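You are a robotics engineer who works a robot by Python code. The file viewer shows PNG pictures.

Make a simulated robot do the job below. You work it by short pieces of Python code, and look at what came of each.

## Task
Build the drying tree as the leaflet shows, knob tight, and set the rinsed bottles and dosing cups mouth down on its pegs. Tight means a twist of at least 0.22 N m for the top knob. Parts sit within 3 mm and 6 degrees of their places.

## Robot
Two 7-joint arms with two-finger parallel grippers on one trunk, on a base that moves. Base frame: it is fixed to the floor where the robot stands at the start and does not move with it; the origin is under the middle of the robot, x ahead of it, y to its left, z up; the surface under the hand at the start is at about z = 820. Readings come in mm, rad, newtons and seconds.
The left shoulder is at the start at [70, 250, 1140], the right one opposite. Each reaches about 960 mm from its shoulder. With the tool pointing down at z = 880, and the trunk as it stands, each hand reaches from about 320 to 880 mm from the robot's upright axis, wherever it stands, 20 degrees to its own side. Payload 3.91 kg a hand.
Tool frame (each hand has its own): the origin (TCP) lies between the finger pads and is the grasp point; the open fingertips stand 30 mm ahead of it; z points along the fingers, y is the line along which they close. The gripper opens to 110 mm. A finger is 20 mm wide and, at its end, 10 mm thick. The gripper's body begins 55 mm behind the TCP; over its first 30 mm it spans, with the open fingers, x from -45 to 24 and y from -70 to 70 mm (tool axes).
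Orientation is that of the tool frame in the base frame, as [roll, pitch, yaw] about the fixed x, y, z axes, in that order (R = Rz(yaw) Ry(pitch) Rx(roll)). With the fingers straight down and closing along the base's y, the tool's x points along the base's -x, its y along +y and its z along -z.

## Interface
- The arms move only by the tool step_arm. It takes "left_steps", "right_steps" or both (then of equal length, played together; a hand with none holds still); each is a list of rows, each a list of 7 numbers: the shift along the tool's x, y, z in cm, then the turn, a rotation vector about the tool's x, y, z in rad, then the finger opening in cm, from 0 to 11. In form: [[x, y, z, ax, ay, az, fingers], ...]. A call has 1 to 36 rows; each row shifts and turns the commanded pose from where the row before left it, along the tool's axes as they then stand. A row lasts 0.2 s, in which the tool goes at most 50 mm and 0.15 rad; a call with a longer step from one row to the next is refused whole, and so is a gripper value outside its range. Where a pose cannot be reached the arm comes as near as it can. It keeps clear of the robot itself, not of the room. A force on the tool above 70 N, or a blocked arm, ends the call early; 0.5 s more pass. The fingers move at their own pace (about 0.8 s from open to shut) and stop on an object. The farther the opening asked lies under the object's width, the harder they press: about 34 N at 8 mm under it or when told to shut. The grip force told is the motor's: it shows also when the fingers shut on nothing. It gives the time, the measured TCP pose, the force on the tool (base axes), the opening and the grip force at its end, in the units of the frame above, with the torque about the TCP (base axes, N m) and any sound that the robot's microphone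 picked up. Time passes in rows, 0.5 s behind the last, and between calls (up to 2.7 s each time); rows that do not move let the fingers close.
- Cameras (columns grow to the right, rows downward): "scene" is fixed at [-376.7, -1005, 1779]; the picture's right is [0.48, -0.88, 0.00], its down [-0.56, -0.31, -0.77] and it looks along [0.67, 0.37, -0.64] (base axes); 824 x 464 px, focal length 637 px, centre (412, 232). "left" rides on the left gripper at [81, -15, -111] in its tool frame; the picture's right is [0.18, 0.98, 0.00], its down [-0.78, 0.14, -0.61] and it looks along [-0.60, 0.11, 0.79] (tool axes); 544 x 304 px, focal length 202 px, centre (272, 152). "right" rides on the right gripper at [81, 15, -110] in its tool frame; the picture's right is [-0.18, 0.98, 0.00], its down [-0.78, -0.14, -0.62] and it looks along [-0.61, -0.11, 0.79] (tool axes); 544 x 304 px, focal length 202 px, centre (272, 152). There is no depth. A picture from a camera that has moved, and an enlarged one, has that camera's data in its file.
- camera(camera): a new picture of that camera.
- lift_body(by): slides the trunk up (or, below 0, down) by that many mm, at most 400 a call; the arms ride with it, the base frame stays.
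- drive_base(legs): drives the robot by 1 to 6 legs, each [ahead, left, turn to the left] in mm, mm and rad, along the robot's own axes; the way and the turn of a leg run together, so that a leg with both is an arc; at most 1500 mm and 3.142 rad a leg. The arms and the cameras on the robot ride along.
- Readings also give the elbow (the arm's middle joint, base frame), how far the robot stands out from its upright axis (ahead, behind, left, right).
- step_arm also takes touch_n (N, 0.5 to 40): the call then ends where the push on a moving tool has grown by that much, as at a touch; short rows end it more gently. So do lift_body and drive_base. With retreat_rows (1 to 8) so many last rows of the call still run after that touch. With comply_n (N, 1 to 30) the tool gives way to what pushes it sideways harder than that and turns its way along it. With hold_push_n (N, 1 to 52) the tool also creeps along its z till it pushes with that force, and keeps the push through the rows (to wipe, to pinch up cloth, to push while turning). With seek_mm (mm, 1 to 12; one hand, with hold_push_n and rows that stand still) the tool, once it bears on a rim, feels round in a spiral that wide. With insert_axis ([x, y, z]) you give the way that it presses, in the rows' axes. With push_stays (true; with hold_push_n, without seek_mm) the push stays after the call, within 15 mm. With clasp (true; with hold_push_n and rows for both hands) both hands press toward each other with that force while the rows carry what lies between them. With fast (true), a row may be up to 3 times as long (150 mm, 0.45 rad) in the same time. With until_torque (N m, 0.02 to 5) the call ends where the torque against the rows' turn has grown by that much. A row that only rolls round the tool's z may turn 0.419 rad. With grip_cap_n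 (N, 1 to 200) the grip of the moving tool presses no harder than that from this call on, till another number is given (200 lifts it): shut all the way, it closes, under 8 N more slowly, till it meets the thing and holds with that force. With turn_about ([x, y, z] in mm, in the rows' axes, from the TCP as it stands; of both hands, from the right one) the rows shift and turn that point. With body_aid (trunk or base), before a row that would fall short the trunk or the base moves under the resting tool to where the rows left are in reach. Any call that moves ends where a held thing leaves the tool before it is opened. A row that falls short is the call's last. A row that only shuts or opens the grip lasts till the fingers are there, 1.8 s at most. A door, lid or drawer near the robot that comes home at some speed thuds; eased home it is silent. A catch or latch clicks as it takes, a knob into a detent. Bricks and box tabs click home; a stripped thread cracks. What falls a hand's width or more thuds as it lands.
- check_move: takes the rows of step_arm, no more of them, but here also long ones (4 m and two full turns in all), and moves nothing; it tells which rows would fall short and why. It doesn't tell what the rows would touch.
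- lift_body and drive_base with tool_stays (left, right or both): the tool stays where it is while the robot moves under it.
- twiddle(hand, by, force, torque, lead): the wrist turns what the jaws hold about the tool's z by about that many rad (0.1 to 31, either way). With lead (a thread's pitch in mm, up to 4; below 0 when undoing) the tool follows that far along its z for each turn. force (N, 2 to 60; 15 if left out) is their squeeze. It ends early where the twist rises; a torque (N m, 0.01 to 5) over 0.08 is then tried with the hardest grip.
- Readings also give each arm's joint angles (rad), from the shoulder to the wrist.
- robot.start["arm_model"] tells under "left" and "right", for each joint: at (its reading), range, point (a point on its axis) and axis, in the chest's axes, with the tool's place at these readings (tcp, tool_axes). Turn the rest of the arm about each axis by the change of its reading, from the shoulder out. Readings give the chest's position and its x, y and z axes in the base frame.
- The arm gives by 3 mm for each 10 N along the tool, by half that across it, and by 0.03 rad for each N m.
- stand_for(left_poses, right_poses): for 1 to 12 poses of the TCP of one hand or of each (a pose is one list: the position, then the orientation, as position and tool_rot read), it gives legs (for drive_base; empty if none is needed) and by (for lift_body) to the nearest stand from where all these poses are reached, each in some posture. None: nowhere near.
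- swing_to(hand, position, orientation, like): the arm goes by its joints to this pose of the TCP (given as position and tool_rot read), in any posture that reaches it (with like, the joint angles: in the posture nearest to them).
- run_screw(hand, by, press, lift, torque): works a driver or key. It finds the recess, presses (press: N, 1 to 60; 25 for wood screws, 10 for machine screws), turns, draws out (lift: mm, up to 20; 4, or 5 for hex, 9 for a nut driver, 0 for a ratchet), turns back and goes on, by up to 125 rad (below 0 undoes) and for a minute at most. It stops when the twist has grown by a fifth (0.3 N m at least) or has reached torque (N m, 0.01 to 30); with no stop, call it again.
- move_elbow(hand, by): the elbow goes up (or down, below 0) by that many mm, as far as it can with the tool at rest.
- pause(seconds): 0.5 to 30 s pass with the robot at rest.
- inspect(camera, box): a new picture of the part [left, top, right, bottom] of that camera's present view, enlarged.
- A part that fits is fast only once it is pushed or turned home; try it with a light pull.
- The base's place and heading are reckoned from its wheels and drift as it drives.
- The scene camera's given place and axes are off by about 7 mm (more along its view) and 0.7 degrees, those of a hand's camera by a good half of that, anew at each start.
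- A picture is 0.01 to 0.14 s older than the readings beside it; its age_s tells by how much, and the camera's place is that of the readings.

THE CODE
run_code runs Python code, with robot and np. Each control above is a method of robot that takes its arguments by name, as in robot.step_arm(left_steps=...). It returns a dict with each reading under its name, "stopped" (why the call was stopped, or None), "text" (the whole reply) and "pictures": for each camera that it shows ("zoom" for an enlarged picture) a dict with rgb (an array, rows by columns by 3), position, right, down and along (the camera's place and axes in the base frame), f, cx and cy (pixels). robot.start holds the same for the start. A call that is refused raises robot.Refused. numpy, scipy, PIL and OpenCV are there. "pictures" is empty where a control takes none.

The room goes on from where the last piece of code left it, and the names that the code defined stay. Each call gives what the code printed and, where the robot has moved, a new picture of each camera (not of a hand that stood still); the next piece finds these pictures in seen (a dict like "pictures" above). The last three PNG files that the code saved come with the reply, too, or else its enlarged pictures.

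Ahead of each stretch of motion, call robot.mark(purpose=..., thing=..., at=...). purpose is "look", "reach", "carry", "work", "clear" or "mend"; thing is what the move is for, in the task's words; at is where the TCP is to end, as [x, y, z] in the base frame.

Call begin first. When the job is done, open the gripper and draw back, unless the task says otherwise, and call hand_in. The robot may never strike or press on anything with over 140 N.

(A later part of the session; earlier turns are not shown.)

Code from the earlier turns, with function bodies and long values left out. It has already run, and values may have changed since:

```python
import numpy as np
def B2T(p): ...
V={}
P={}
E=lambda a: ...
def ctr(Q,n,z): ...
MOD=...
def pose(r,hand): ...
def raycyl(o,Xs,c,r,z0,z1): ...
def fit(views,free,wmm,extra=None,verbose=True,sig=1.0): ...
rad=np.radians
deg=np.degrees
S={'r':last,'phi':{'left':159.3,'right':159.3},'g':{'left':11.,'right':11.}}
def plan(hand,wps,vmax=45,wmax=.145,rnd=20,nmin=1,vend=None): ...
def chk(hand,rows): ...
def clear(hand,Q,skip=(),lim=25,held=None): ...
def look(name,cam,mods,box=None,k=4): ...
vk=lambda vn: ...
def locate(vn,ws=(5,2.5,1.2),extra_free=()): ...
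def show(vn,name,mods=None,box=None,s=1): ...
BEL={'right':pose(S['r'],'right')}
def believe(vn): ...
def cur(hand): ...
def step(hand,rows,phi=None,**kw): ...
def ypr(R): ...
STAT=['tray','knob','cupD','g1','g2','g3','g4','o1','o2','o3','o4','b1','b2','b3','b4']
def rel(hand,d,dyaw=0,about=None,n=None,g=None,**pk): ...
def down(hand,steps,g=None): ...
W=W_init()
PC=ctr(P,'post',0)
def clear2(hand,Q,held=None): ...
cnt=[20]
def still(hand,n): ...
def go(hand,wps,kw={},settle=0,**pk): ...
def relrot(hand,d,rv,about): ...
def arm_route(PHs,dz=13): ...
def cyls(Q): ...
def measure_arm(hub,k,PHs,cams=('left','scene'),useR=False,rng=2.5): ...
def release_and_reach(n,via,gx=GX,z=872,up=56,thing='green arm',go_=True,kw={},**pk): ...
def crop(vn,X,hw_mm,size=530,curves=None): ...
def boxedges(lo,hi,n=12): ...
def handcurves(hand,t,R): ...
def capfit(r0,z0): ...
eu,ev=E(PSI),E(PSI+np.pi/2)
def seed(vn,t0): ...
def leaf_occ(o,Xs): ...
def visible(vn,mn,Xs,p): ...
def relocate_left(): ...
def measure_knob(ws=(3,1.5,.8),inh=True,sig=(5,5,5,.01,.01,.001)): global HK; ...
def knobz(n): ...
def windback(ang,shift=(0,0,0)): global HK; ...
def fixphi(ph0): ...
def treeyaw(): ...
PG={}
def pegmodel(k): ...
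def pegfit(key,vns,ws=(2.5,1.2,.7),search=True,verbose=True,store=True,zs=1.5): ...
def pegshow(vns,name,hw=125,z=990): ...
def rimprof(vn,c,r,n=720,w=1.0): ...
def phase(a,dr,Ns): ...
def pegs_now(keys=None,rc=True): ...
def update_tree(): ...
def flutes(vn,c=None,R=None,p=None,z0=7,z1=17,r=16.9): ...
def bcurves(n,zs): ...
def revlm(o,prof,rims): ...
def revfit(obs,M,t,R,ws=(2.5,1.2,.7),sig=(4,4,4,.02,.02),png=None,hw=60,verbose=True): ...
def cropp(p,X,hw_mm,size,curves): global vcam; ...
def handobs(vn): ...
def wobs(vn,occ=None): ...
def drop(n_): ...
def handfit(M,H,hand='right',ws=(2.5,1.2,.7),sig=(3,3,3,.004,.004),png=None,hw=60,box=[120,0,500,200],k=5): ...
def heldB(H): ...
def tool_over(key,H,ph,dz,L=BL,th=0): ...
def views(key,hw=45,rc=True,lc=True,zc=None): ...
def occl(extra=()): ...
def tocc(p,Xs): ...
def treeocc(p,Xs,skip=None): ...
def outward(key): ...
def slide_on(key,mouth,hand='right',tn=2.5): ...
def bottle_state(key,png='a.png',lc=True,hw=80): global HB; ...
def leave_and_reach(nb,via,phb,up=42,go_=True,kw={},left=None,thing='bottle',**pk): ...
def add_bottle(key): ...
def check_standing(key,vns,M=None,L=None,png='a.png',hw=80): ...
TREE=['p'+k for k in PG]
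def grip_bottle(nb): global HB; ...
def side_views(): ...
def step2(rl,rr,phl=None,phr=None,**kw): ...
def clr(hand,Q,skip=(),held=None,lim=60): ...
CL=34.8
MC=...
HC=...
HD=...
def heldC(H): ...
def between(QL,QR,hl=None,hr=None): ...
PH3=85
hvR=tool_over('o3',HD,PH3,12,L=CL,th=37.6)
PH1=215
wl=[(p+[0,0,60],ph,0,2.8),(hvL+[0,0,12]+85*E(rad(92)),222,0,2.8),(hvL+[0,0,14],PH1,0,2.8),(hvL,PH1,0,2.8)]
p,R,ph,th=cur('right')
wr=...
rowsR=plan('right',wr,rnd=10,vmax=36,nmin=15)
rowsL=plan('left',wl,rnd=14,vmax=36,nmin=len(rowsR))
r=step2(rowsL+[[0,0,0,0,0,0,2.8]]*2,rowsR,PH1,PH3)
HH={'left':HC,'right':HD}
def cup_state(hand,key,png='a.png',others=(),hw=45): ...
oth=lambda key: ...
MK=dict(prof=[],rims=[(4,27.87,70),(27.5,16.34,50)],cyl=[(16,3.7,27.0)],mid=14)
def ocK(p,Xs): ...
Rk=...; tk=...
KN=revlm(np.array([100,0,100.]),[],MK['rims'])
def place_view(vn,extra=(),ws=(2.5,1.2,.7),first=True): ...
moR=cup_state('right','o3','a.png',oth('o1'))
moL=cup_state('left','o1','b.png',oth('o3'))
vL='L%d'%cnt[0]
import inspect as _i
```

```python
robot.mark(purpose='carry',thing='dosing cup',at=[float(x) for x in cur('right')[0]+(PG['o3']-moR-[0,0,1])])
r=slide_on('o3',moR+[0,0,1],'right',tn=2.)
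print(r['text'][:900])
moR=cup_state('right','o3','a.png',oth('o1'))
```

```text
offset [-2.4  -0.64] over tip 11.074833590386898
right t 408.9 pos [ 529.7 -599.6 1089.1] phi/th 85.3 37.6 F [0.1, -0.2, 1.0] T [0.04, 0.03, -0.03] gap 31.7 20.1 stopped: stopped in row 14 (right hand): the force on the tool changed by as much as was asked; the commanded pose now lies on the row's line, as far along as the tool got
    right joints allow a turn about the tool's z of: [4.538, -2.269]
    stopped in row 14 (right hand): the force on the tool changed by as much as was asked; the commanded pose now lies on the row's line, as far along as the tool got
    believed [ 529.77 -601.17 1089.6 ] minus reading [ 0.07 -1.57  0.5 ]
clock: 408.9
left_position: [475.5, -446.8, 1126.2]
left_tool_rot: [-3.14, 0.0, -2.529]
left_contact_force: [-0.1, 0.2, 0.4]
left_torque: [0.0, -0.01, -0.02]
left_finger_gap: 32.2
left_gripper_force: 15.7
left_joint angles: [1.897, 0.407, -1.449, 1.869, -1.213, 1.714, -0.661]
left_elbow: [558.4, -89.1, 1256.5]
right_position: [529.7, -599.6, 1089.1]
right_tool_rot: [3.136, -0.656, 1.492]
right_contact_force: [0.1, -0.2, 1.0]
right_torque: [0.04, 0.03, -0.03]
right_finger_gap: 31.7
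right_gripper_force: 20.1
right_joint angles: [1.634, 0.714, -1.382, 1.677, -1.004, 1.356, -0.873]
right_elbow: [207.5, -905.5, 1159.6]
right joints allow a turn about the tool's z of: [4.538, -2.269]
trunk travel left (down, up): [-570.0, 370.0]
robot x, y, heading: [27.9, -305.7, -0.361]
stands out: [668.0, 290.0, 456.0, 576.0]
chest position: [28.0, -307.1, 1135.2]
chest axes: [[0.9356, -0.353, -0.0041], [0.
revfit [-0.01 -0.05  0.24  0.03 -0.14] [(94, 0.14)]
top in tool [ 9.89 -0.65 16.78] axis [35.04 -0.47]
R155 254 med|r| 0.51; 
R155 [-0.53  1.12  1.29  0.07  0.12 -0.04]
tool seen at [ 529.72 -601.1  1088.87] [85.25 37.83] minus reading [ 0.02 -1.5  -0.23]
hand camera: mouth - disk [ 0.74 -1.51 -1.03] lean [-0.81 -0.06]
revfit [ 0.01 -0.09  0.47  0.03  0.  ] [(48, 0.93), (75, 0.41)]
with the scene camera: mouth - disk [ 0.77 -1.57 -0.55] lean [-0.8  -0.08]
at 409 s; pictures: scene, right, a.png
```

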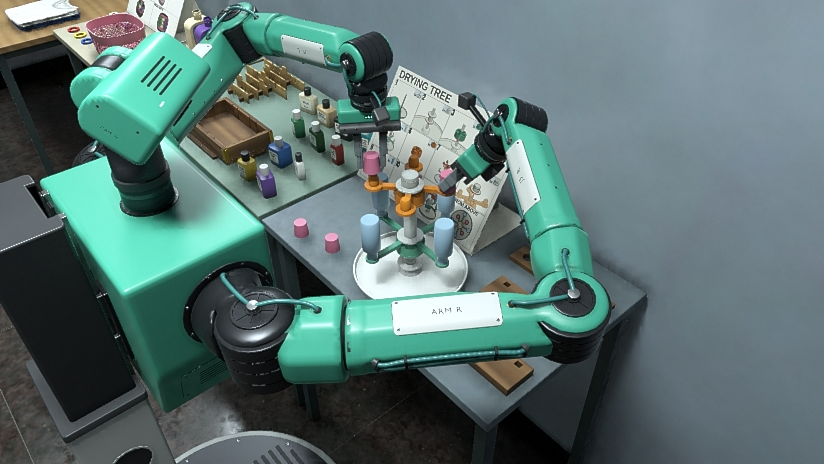

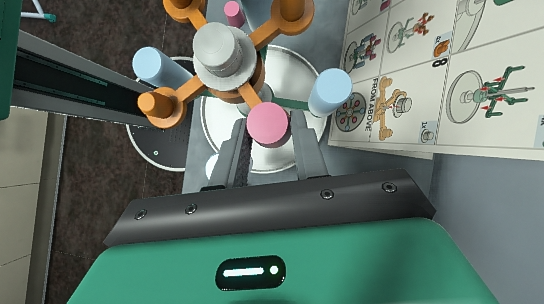

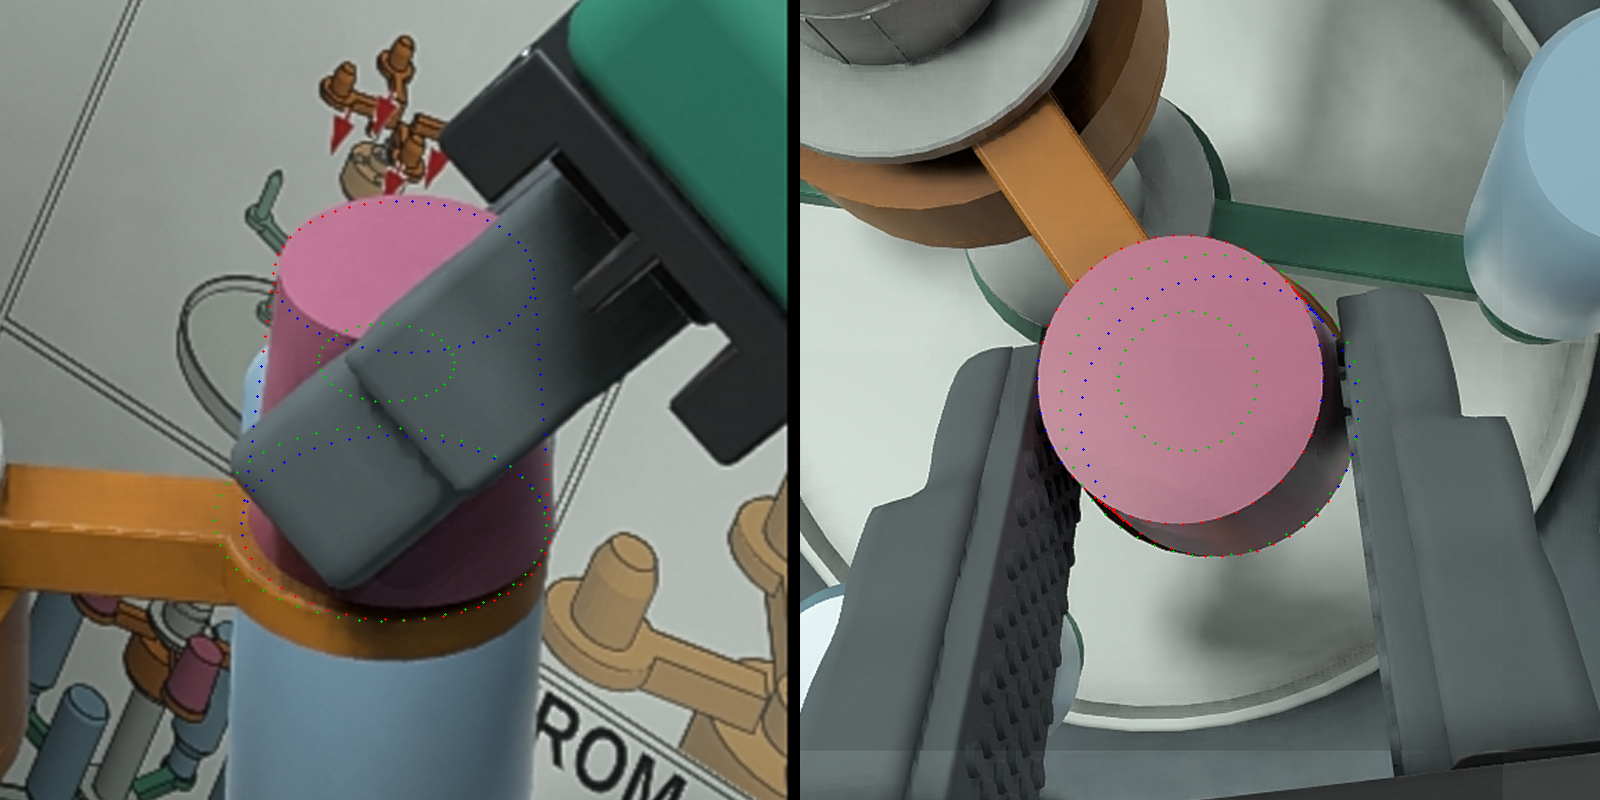

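```python
robot.mark(purpose='carry',thing='dosing cup',at=[float(x) for x in cur('right')[0]+[-.7,1.4,0]])
r=step('right',rel('right',[-.7,1.4,0.],n=1)+still('right',1))
robot.mark(purpose='carry',thing='dosing cup',at=[float(x) for x in cur('left')[0]+(PG['o1']-moL)])
r=slide_on('o1',moL,'left',tn=2.)
moR=cup_state('right','o3','a.png',oth('o1'))
moL=cup_state('left','o1','b.png',oth('o3'))
```

```text
right t 409.4 pos [ 528.6 -596.  1089.2] phi/th 85.3 37.8 F [0.7, -0.3, 0.7] T [-0.02, -0.07, -0.01] gap 31.7 20.2 stopped: None
    right joints allow a turn about the tool's z of: [4.538, -2.269]
    believed [ 529.02 -599.7  1088.87] minus reading [ 0.42 -3.7  -0.33]
offset [-3.22  0.55] over tip 12.962333788571978
left t 412.6 pos [ 478.2 -447.2 1090.8] phi/th -144.9 0.0 F [0.3, -0.1, 0.2] T [0.03, 0.01, -0.02] gap 32.2 15.9 stopped: stopped in row 14 (left hand): the force on the tool changed by as much as was asked; the commanded pose now lies on the row's line, as far along as the tool got
    left joints allow a turn about the tool's z of: [2.269, -4.363]
    stopped in row 14 (left hand): the force on the tool changed by as much as was asked; the commanded pose now lies on the row's line, as far along as the tool got
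    believed [ 476.96 -449.09 1090.62] minus reading [-1.24 -1.89 -0.18]
revfit [-0.01  0.   -0.01 -0.06 -0.03] [(94, 0.12)]
top in tool [ 9.88 -0.65 16.79] axis [35.07 -0.52]
R157 129 med|r| 1.06; 
R157 [-2.    0.83 -3.63  0.11  0.35  0.01]
tool seen at [ 528.61 -598.12 1093.62] [85.21 37.79] minus reading [ 0.01 -1.92  4.52]
hand camera: mouth - disk [-0.07  1.4   3.7 ] lean [-1.22  0.06]
revfit [-0.    0.05 -0.24 -0.06  0.11] [(19, 1.26), (78, 0.18)]
with the scene camera: mouth - disk [-0.13  1.37  3.46] lean [-1.14  0.16]
revfit [-0.   -0.02  0.03 -0.02  0.08] [(69, 0.22)]
top in tool [0.09 0.01 9.46] axis [ 0.36 -0.65]
L159 204 med|r| 0.45; 
L159 [ 0.61 -1.91 -0.35 -0.17 -0.07 -0.03]
tool seen at [ 477.55 -450.12 1091.41] [-144.88   -0.08] minus reading [-0.65 -2.92  0.61]
hand camera: mouth - disk [ 0.21 -0.05 -1.01] lean [ 0.01 -0.78]
revfit [-0.01 -0.76  1.22 -0.59  0.02] [(66, 0.28), (70, 0.5)]
with the scene camera: mouth - disk [-0.45 -0.97  0.2 ] lean [ 0.36 -0.31]
at 413 s; pictures: scene, left, a.png, b.png
```

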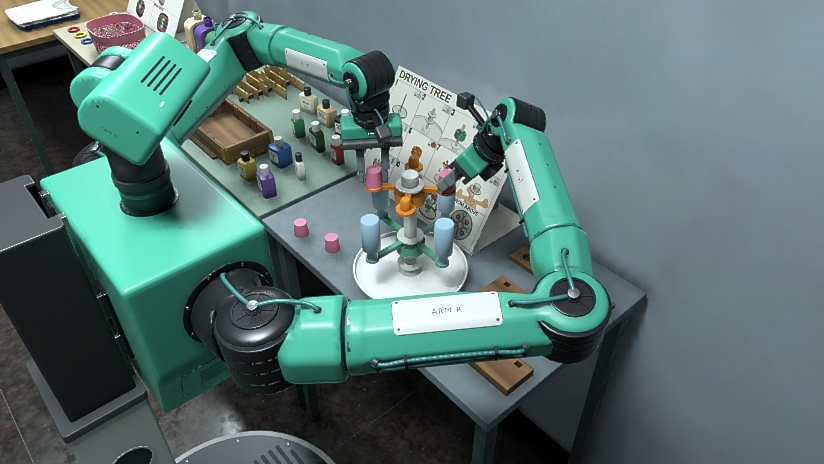

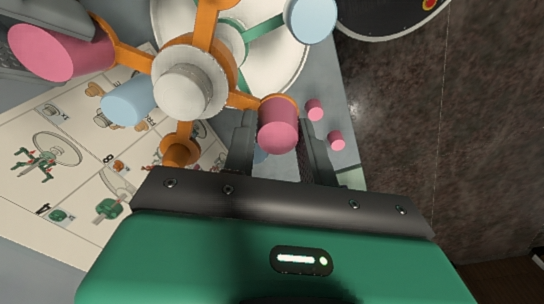

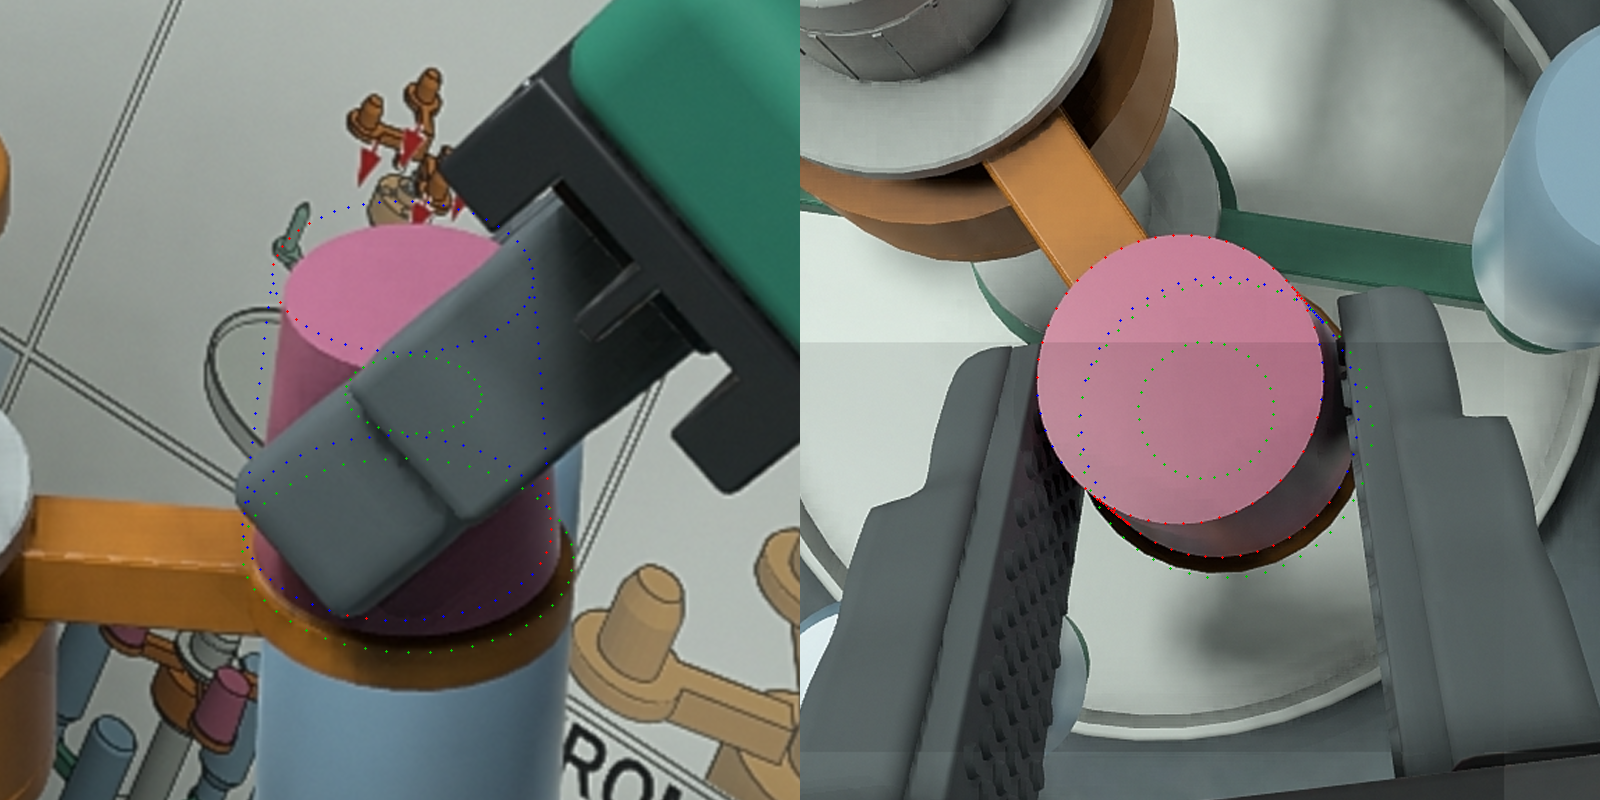

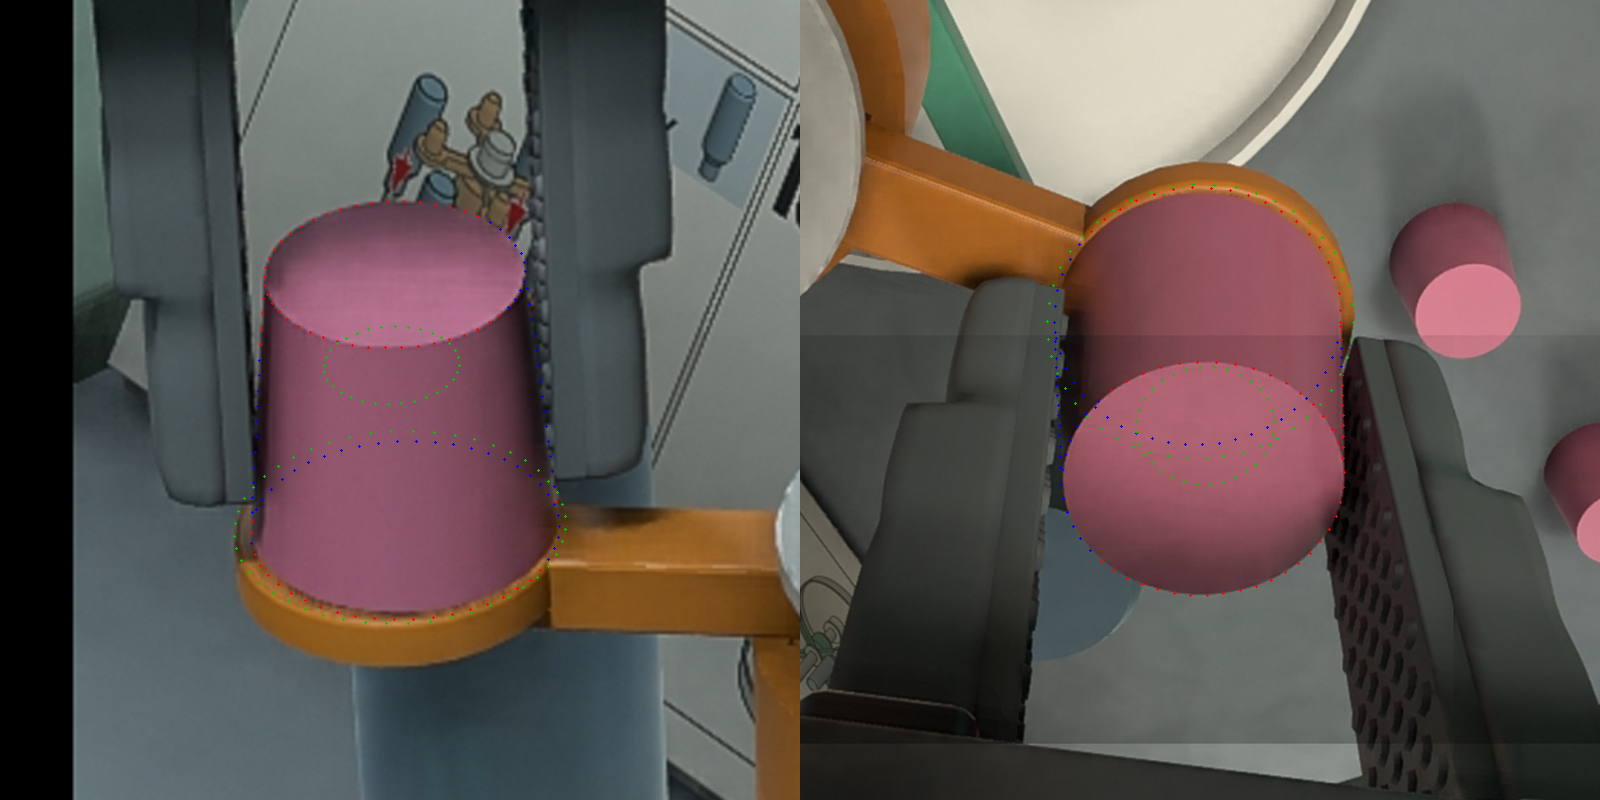

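```python
def cup_state2(hand,key,t0,png='a.png',others=(),hw=45):
    cnt[0]+=1;n=cnt[0];vs='S%d'%n;look(vs,'scene',[],[355,140,470,230],6)
    H,vh=handfit(MC,HH[hand],hand,ws=(2.5,1.2,.7),sig=(2,2,2,.01,.01),box=[100,0,480,200]);HH[hand]=H
    pr,Rr=pose(S['r'],hand);t0=np.asarray(t0,float);tb=t0+Rr@H[0]
    hb=[('',tb*[1,1,0],18,tb[2]-36,tb[2]+1)]+list(others);treeocc.extra=hb
    seed(vh,t0);place_view(vh,hb,ws=(3,2,1.2,.7));believe(vh);t,R=BEL[hand];tb=t+R@H[0];Rb=R@H[1];print('hand camera: mouth - disk',tb+Rb@[0,0,-CL]-PG[key],'lean',deg(Rb[:2,2]))
    def oc(p,Xs):
        m=np.zeros(len(Xs),bool)
        for _,c_,r_,z0,z1 in occl(others):
            if np.linalg.norm(c_[:2]-PG[key][:2])>1: m|=raycyl(p['position'],Xs,c_,r_+.6,z0-.5,z1+2.5)
        return m
    revfit.extra=MOD['p'+key](P)[0];t_,R_=revfit([wobs(v,oc) for v in(vs,vh)],MC,tb,Rb,ws=(2,1,.6),sig=(2,2,2,.01,.01),png=png,hw=hw);revfit.extra=None
    mo=t_+R_@[0,0,-CL];print('with the scene camera: mouth - disk',mo-PG[key],'lean',deg(R_[:2,2]));return mo
moR=cup_state2('right','o3',[528.8,-599.3,1089.],'a.png',oth('o1'))
```

```text
revfit [-0.  0. -0. -0.  0.] [(94, 0.12)]
top in tool [ 9.88 -0.65 16.79] axis [35.07 -0.52]
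R161 260 med|r| 0.44; 
R161 [-0.41  1.37  0.73  0.11  0.02 -0.02]
tool seen at [ 528.83 -598.78 1089.22] [85.24 37.84] minus reading [ 0.23 -2.58  0.12]
hand camera: mouth - disk [-0.09  0.78 -0.69] lean [-0.89 -0.02]
revfit [ 0.01 -0.06  0.29  0.07  0.06] [(43, 1.06), (72, 0.26)]
with the scene camera: mouth - disk [-0.11  0.76 -0.4 ] lean [-0.81 -0.06]
at 413 s; pictures: a.png
```

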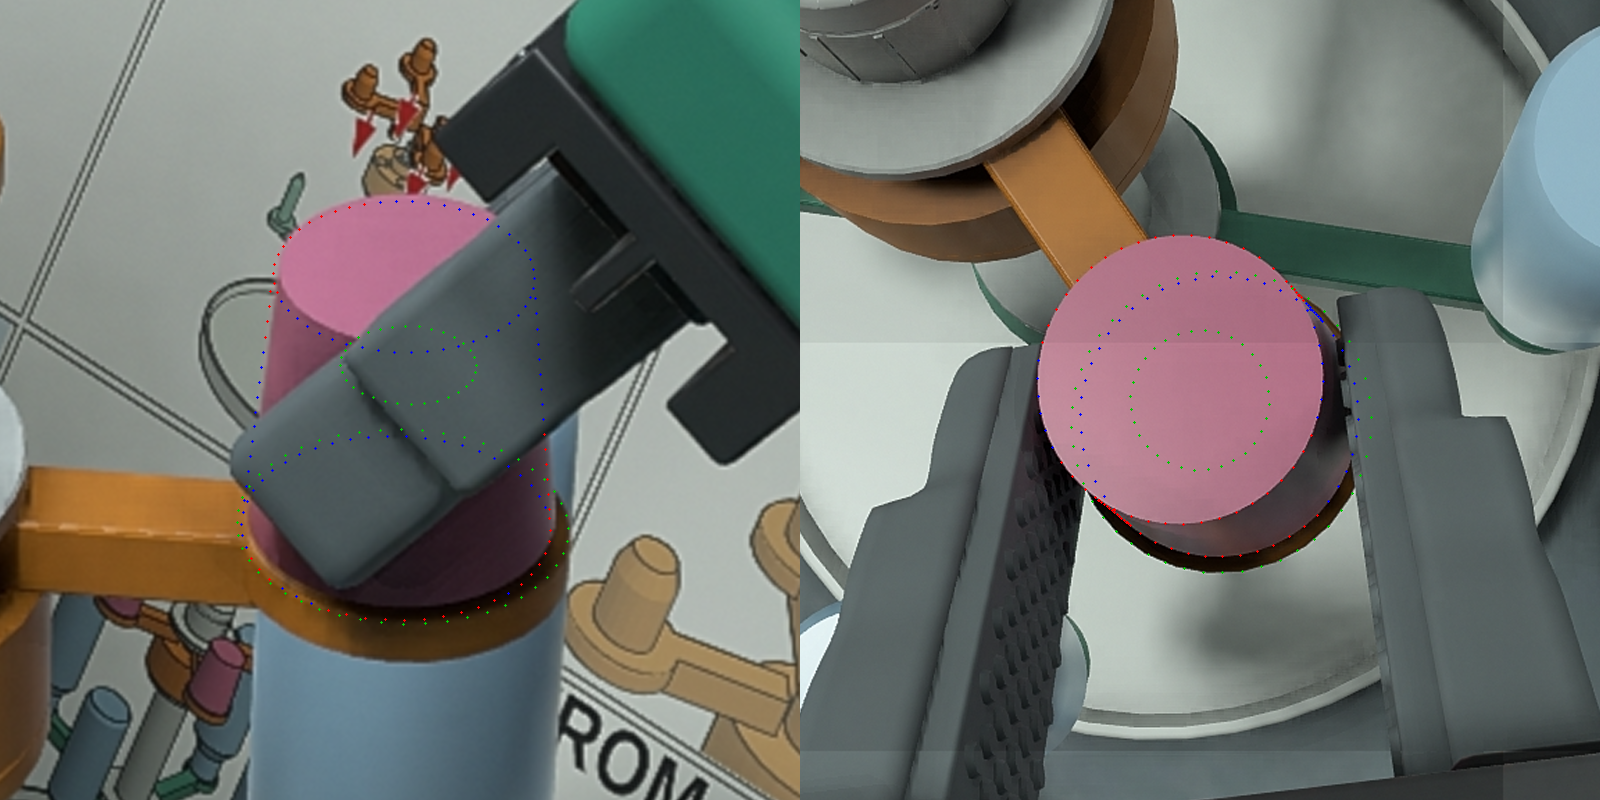

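```python
print({k:(np.round(v[0]) if hasattr(v[0],'__len__') else v[0]) for k,v in list(W.items())[:3]})
print(W.keys()); print(W.get('Bg0'))
print(STAT, [k for k in MOD])
for n_ in('cupA','cupB'): print(n_,ctr(P,n_,851.1))
print(B2T(np.array([560,-760,1190.])),B2T(PG['o0']),B2T(cur('right')[0]))
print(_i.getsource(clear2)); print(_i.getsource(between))
```

```text
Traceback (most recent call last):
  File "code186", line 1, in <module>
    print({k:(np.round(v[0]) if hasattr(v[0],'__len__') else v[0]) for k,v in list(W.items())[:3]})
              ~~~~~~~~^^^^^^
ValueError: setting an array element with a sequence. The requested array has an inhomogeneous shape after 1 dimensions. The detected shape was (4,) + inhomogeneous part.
at 413 s; pictures: none, as the robot has not moved
```

```python
print(W.keys()); print(W.get('Bg0')); print(W.get('cupA'))
print(STAT, [k for k in MOD])
for n_ in('cupA','cupB'): print(n_,ctr(P,n_,851.1))
for p_ in (np.array([560,-760,1190.]),PG['o0'],cur('right')[0]):
    try: print(B2T(p_))
    except Exception as e: print('B2T',e)
```

```text
dict_keys(['sp', 'cupA', 'cupB', 'post', 'tray', 'purple', 'drops', 'lipoil', 'hub', 'ls_', 'ohub', 'knobT', 'brack', 'Bg0', 'Po0', 'Po1', 'Po2', 'Po3', 'Pg0', 'Pg1', 'Pg2', 'Pg3', 'Bg2', 'Bg3', 'Bg1'])
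[(array([ 596.32, -552.25,    0.  ]), 19, np.float64(940.8887995139811), np.float64(1016.8887995139811)), (array([ 596.32, -552.25,    0.  ]), 10.5, np.float64(918.8887995139811), np.float64(940.8887995139811))]
[(array([ 490.19, -321.07,    0.  ]), 15, 816.3, 851.2), (array([ 490.19, -321.07,    0.  ]), 17.5, 816.3, 830)]
['tray'] ['post', 'tray', 'cupA', 'cupB', 'gh', 'oh', 'po0', 'po1', 'po2', 'po3', 'pg0', 'pg1', 'pg2', 'pg3', 'knobT']
cupA [ 490.19 -321.07  851.1 ]
cupB [ 500.63 -227.11  851.1 ]
[ 789.79 -517.13 1190.  ]
[ 703.91 -259.55 1048.13]
[ 704.38 -376.89 1089.22]
at 413 s; pictures: none, as the robot has not moved
```

```python
for k in('o1','o3'): W['C'+k]=[(PG[k]*[1,1,0],15.5,1060,1083.),(PG[k]*[1,1,0],17.5,1048,1060)]
pL,RL,phL,thL=cur('left');pR,RR,phR,thR=cur('right');print(pL,pR)
cB=ctr(P,'cupB',851.1)
g0=dict(S['g']);S['g']['left']=4.6;S['g']['right']=4.6
wl=[(pL+[0,0,50],phL,0,4.6),([484,-385,1140],224,0,5.2),([cB[0],cB[1]-12,1010],245,0,5.2),([cB[0],cB[1],915],249.6,0,5.2)]
rowsL=plan('left',wl,rnd=15);QL=plan.Q.copy();clear.g=46;clear('left',QL)
wr=[(pR+[0,-18,45],phR,thR,4.6),([520,-730,1200],phR,thR,4.6)]
rowsR=plan('right',wr,vmax=35,rnd=15);QR=plan.Q.copy();clear('right',QR)
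S['g'].update(g0)
print(len(rowsL),len(rowsR));print(np.round(QL,0));print(np.round(QR,0));between(QL,QR)
print(robot.check_move(left_steps=rowsL,right_steps=rowsR+[[0,0,0,0,0,0,4.6]]*(len(rowsL)-len(rowsR)))['text'])
```

```text
[ 477.55 -450.12 1091.41] [ 528.83 -598.78 1089.22]
clearance {('fing', 'ohub'): (22.1, 0.0), ('fing', 'knobT'): (12.5, 0.0), ('fing', 'Po1'): (12.5, 0.0), ('fing', 'Co1'): (5.2, 0.0)}
clearance {('fing', 'Po3'): (12.5, 0.0), ('fing', 'Co3'): (6.0, 0.0)}
11 7
[[ 478. -450. 1091.  215.   -0.    5.]
 [ 478. -450. 1115.  215.   -0.    5.]
 [ 479. -436. 1139.  217.   -0.    5.]
 [ 483. -396. 1139.  223.   -0.    5.]
 [ 487. -361. 1118.  227.    0.    5.]
 [ 490. -329. 1090.  232.    0.    5.]
 [ 494. -297. 1062.  237.    0.    5.]
 [ 498. -265. 1033.  241.    0.    5.]
 [ 500. -240. 1001.  245.    0.    5.]
 [ 501. -233.  960.  247.    0.    5.]
 [ 501. -229.  930.  249.    0.    5.]
 [ 501. -227.  915.  250.    0.    5.]]
[[ 529. -599. 1089.   85.   38.    5.]
 [ 529. -606. 1106.   85.   38.    5.]
 [ 528. -619. 1131.   85.   38.    5.]
 [ 527. -644. 1150.   85.   38.    5.]
 [ 525. -672. 1166.   85.   38.    5.]
 [ 522. -700. 1183.   85.   38.    5.]
 [ 521. -720. 1194.   85.   38.    5.]
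 [ 520. -730. 1200.   85.   38.    5.]]
between the hands 83.1
every row is in reach
at 413 s; pictures: scene
```

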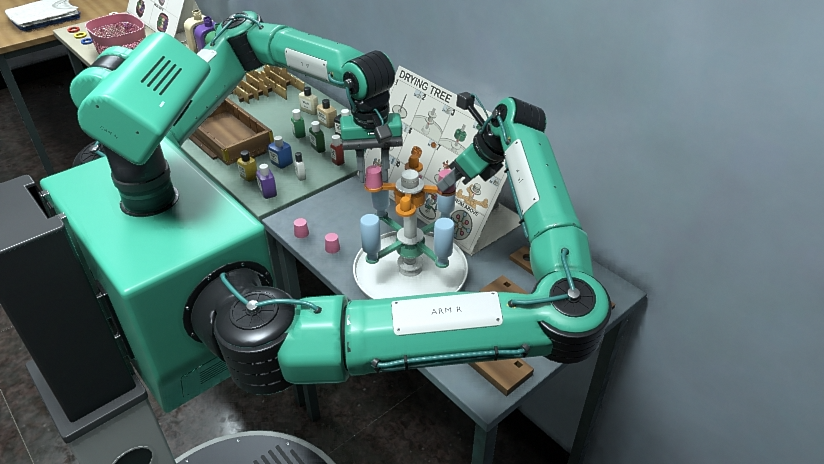

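```python
S['g']['left']=4.6;S['g']['right']=4.6
wl=[(pL+[0,0,62],phL,0,4.6),([484,-385,1148],224,0,5.2),([cB[0],cB[1]-12,1010],245,0,5.2),([cB[0],cB[1],915],249.6,0,5.2)]
rowsL=plan('left',wl,rnd=12,vmax=42);QL=plan.Q.copy();print(np.round(QL[:5]))
wr=[(pR+[-1.5,-18,45],phR,thR,4.6),([518,-730,1200],phR,thR,4.6)]
rowsR=plan('right',wr,vmax=33,rnd=15)
op=[[0,0,0,0,0,0,4.6]]
robot.mark(purpose='clear',thing='dosing cup',at=[float(x) for x in pL+[0,0,62]])
r=step2(op,op)
robot.mark(purpose='reach',thing='dosing cup',at=[float(cB[0]),float(cB[1]),915.])
r=step2(rowsL,rowsR,249.6,phR)
n,vns=views('g0',lc=False)
check_standing('o3',vns,M=MC,L=CL,png='a.png',hw=45)
check_standing('o1',vns,M=MC,L=CL,png='b.png',hw=45)
```

```text
[[ 478. -450. 1091.  215.   -0.    5.]
 [ 478. -450. 1114.  215.   -0.    5.]
 [ 478. -447. 1147.  216.   -0.    5.]
 [ 481. -413. 1150.  220.   -0.    5.]
 [ 485. -377. 1139.  225.    0.    5.]]
left t 413.2 pos [ 478.5 -449.  1091.4] phi/th -144.9 0.0 F [-0.6, 0.1, -1.1] T [-0.02, -0.01, 0.02] gap 46.1 0.2 stopped: None
    left joints allow a turn about the tool's z of: [2.269, -4.363]
    right joints allow a turn about the tool's z of: [4.538, -2.269]
right t 413.2 pos [ 529.1 -596.3 1089.2] phi/th 85.3 37.8 F [-0.2, 0.2, -1.4] T [-0.02, -0.03, 0.01] gap 45.6 0.1 stopped: None
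    left joints allow a turn about the tool's z of: [2.269, -4.363]
    right joints allow a turn about the tool's z of: [4.538, -2.269]
left t 416.8 pos [ 501.9 -224.9  915.1] phi/th -110.5 0.1 F [0.1, 0.7, 0.1] T [-0.01, 0.02, 0.01] gap 51.9 0.1 stopped: None
    left joints allow a turn about the tool's z of: [2.618, -3.316]
    right joints allow a turn about the tool's z of: [4.538, -2.094]
right t 416.8 pos [ 517.7 -728.6 1200. ] phi/th 85.2 37.6 F [0.6, 0.9, 0.4] T [-0.01, -0.01, -0.01] gap 45.6 0.2 stopped: None
    left joints allow a turn about the tool's z of: [2.618, -3.316]
    right joints allow a turn about the tool's z of: [4.538, -2.094]
revfit [ 2.11  0.93 -0.95  0.93  0.3 ] [(104, 0.35)]
o3 mouth - disk [ 2.15  0.94 -0.95] lean [ 0.3  -0.93]
revfit [ 1.92  1.02 -1.62 -0.52 -0.71] [(102, 0.38)]
o1 mouth - disk [ 2.13  1.26 -1.62] lean [-0.71  0.52]
at 417 s; pictures: scene, right, left, a.png, b.png
```

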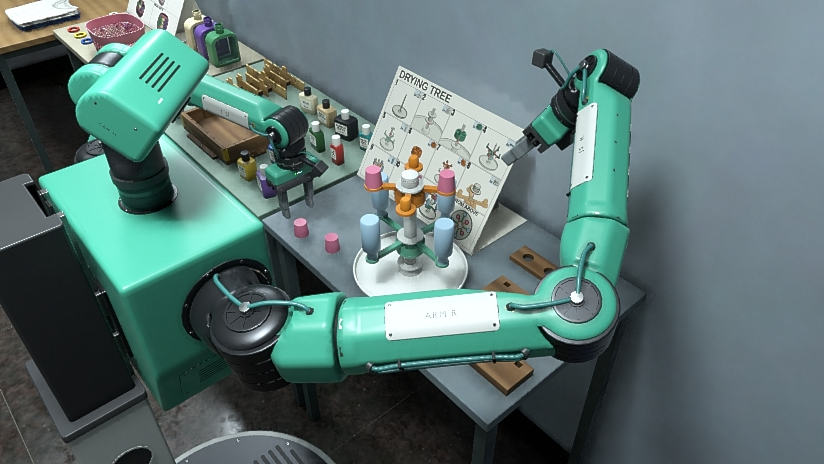

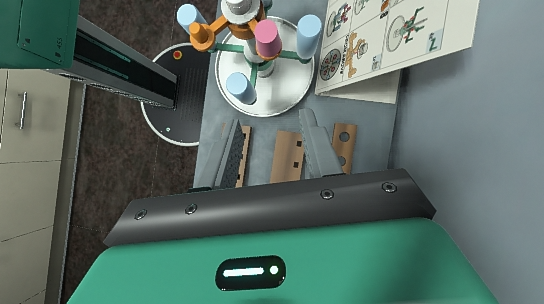

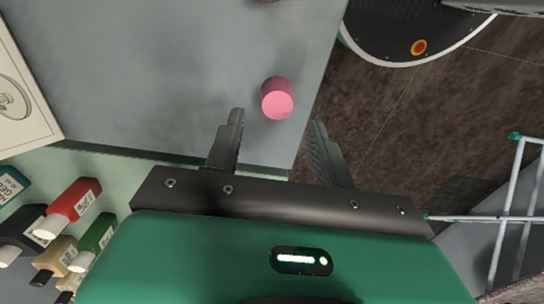

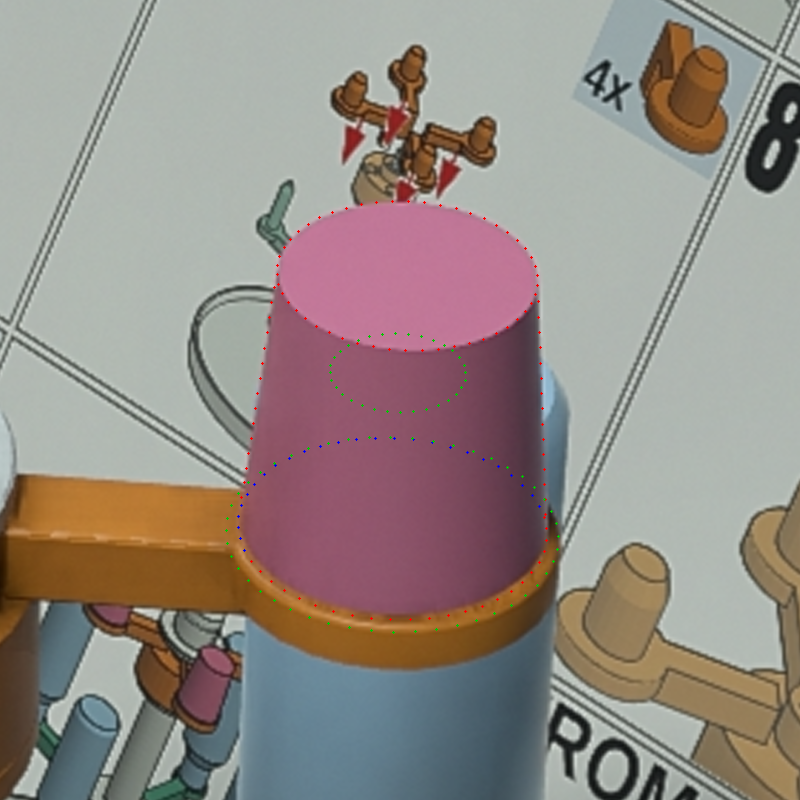

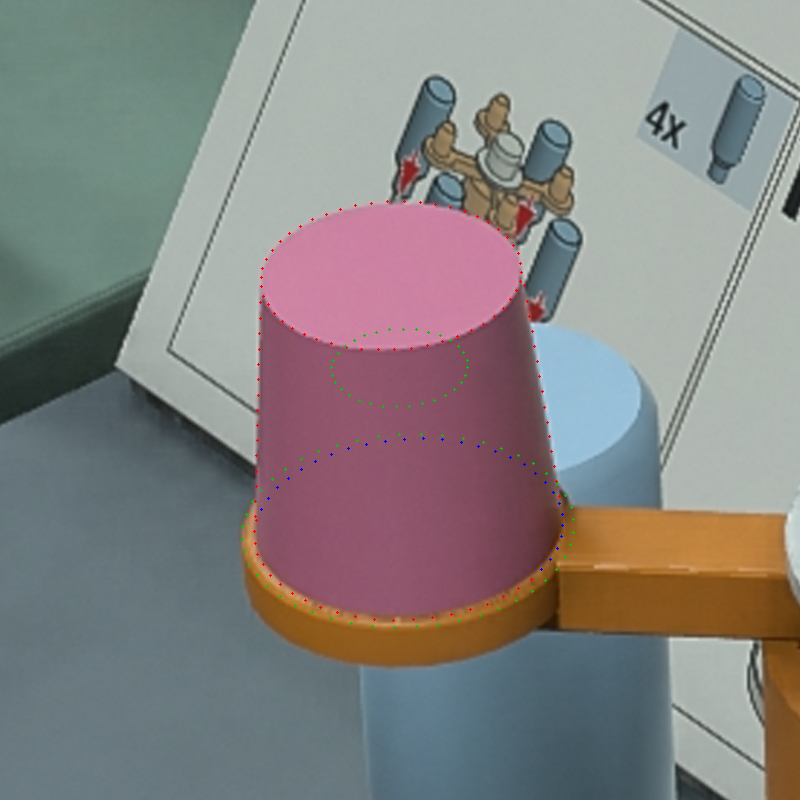

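```python
t,R=BEL['left'];pr,Rr=pose(S['r'],'left');print(t,pr)
H0=(R.T@(cB-t),R.T);print('expected',H0[0])
H,vh=handfit(MC,H0,'left',ws=(6,3,1.5,.7),sig=(6,6,.4,.004,.004),png='a.png',hw=40,box=[180,40,400,200])
print('cup from hand, base axes',R@H[0])
```

```text
[ 500.63 -227.11  915.  ] [ 501.9 -224.9  915.1]
expected [-0.   0.  63.9]
revfit [-1.39  0.28 -0.65  0.27 -0.15] [(109, 0.24)]
top in tool [ 0.22  1.4  64.55] axis [0.3  0.04]
cup from hand, base axes [ -1.39   0.28 -64.55]
at 417 s; pictures: a.png
```

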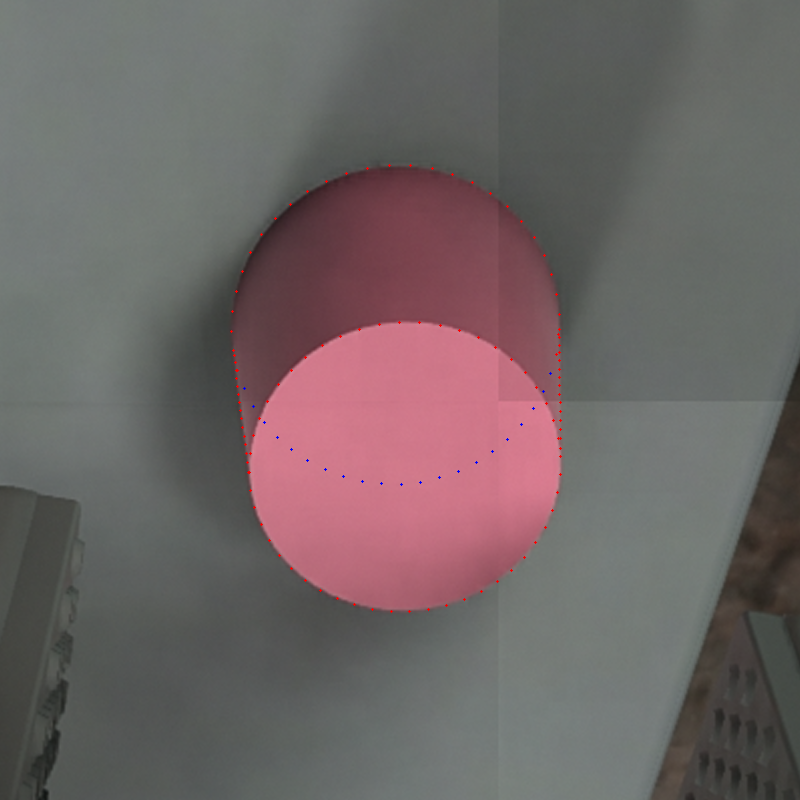

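```python
p,R,ph,th=cur('left');d=R@H[0];tgt=np.r_[p[:2]+d[:2],860.5]
robot.mark(purpose='reach',thing='dosing cup',at=[float(x) for x in tgt])
rows=plan('left',[(tgt+[0,0,28],ph,0,5.2),(tgt,ph,0,5.2)],vmax=24,rnd=6)
r=step('left',rows+[[0,0,0,0,0,0,5.2]]+[[0,0,0,0,0,0,2.8]]+[[0,0,0,0,0,0,2.8]])
H0=(np.array([0,0,9.5]),H[1]);HB,vh=handfit(MC,H0,'left',ws=(3,1.5,.7),sig=(3,3,2,.01,.01),png='a.png',hw=40,box=[180,40,400,200])
```

```text
left t 418.6 pos [ 500.2 -224.5  858.6] phi/th -110.5 0.4 F [-0.3, 0.0, -0.4] T [-0.03, -0.02, -0.01] gap 32.0 16.8 stopped: None
    left joints allow a turn about the tool's z of: [2.618, -3.316]
    believed [ 499.24 -226.82  860.5 ] minus reading [-0.96 -2.32  1.9 ]
revfit [0.44 1.43 0.7  0.5  0.16] [(63, 0.13)]
top in tool [-1.49  0.09  8.79] axis [ 0.71 -0.28]
at 419 s; pictures: scene, left, a.png
```

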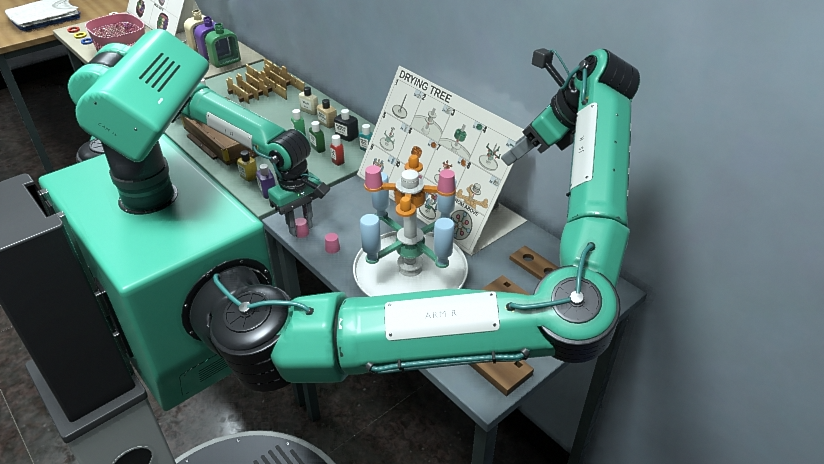

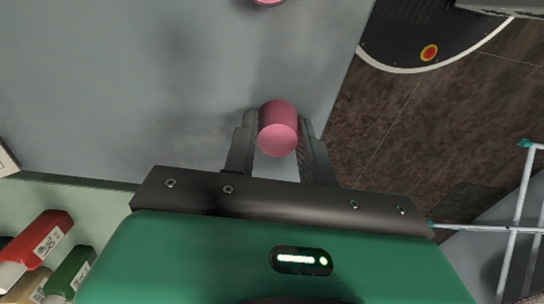

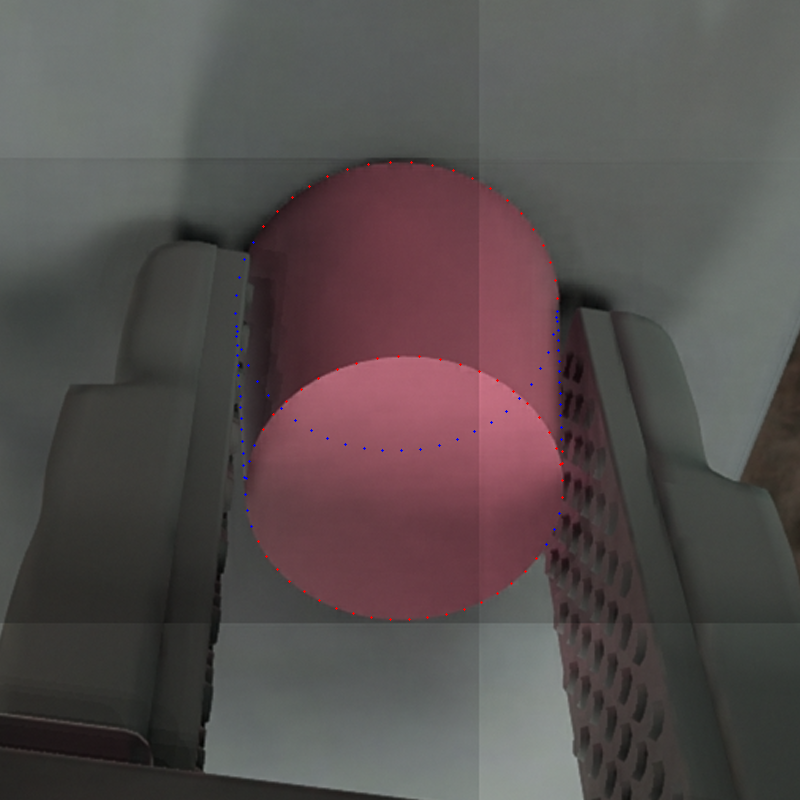

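```python
drop('cupB');HH['left']=HB
p,R,ph,th=cur('left');hov=tool_over('o0',HB,215,12,L=CL);print(hov)
wl=[(p+[0,0,60],ph,0,2.8),([530,-330,1105],228,0,2.8),(hov+[-6,55,12],217,0,2.8),(hov,215,0,2.8)]
rows=plan('left',wl,rnd=18);QL=plan.Q.copy();clear.g=32;clear('left',QL,held=heldC(HB));clear2('left',QL,heldC(HB));print(np.round(QL));print(chk('left',rows))
```

```text
[ 567.87 -489.95 1125.9 ]
clearance {('fing', 'table'): (14.2, 0.0), ('held', 'table'): (0.4, 0.0), ('held', 'Po0'): (12.2, 11.9)}
to other hand 139.1
[[ 499. -227.  860.  250.   -0.    3.]
 [ 499. -227.  884.  250.   -0.    3.]
 [ 500. -231.  921.  249.   -0.    3.]
 [ 506. -248.  958.  245.   -0.    3.]
 [ 512. -268.  995.  241.    0.    3.]
 [ 518. -289. 1031.  237.    0.    3.]
 [ 524. -309. 1068.  232.    0.    3.]
 [ 531. -333. 1101.  228.    0.    3.]
 [ 542. -368. 1117.  224.    0.    3.]
 [ 553. -407. 1129.  220.    0.    3.]
 [ 563. -447. 1134.  217.    0.    3.]
 [ 566. -476. 1129.  216.    0.    3.]
 [ 568. -490. 1126.  215.    0.    3.]]
every row is in reach
at 419 s; pictures: scene
```

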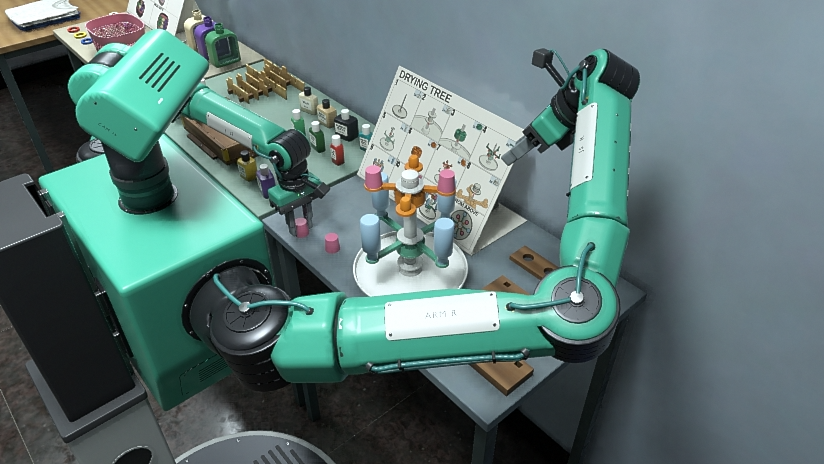

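```python
robot.mark(purpose='carry',thing='dosing cup',at=[float(x) for x in hov])
r=step('left',rows+still('left',1),phi=215)
moL=cup_state('left','o0','a.png',())
```

```text
left t 422.0 pos [ 571.4 -485.2 1126.7] phi/th -145.0 -0.1 F [-0.8, -0.4, -0.4] T [0.0, 0.01, -0.01] gap 32.0 16.8 stopped: None
    left joints allow a turn about the tool's z of: [2.094, -4.363]
    believed [ 567.87 -489.95 1125.9 ] minus reading [-3.53 -4.75 -0.8 ]
revfit [-0.01  0.03 -0.07  0.04  0.08] [(63, 0.21)]
top in tool [-1.52  0.1   8.86] axis [ 0.72 -0.38]
L166 207 med|r| 0.45; 
L166 [-0.95 -2.34 -0.22 -0.27 -0.02 -0.01]
tool seen at [ 568.9  -487.94 1126.11] [-144.94   -0.34] minus reading [-2.5  -2.74 -0.59]
hand camera: mouth - disk [ 1.25  2.21 34.34] lean [-0.68 -0.88]
revfit [-0.01  0.02 -0.02 -0.03 -0.05] [(13, 1.8), (57, 0.17)]
with the scene camera: mouth - disk [ 1.26  2.2  34.32] lean [-0.71 -0.83]
at 422 s; pictures: scene, left, a.png
```

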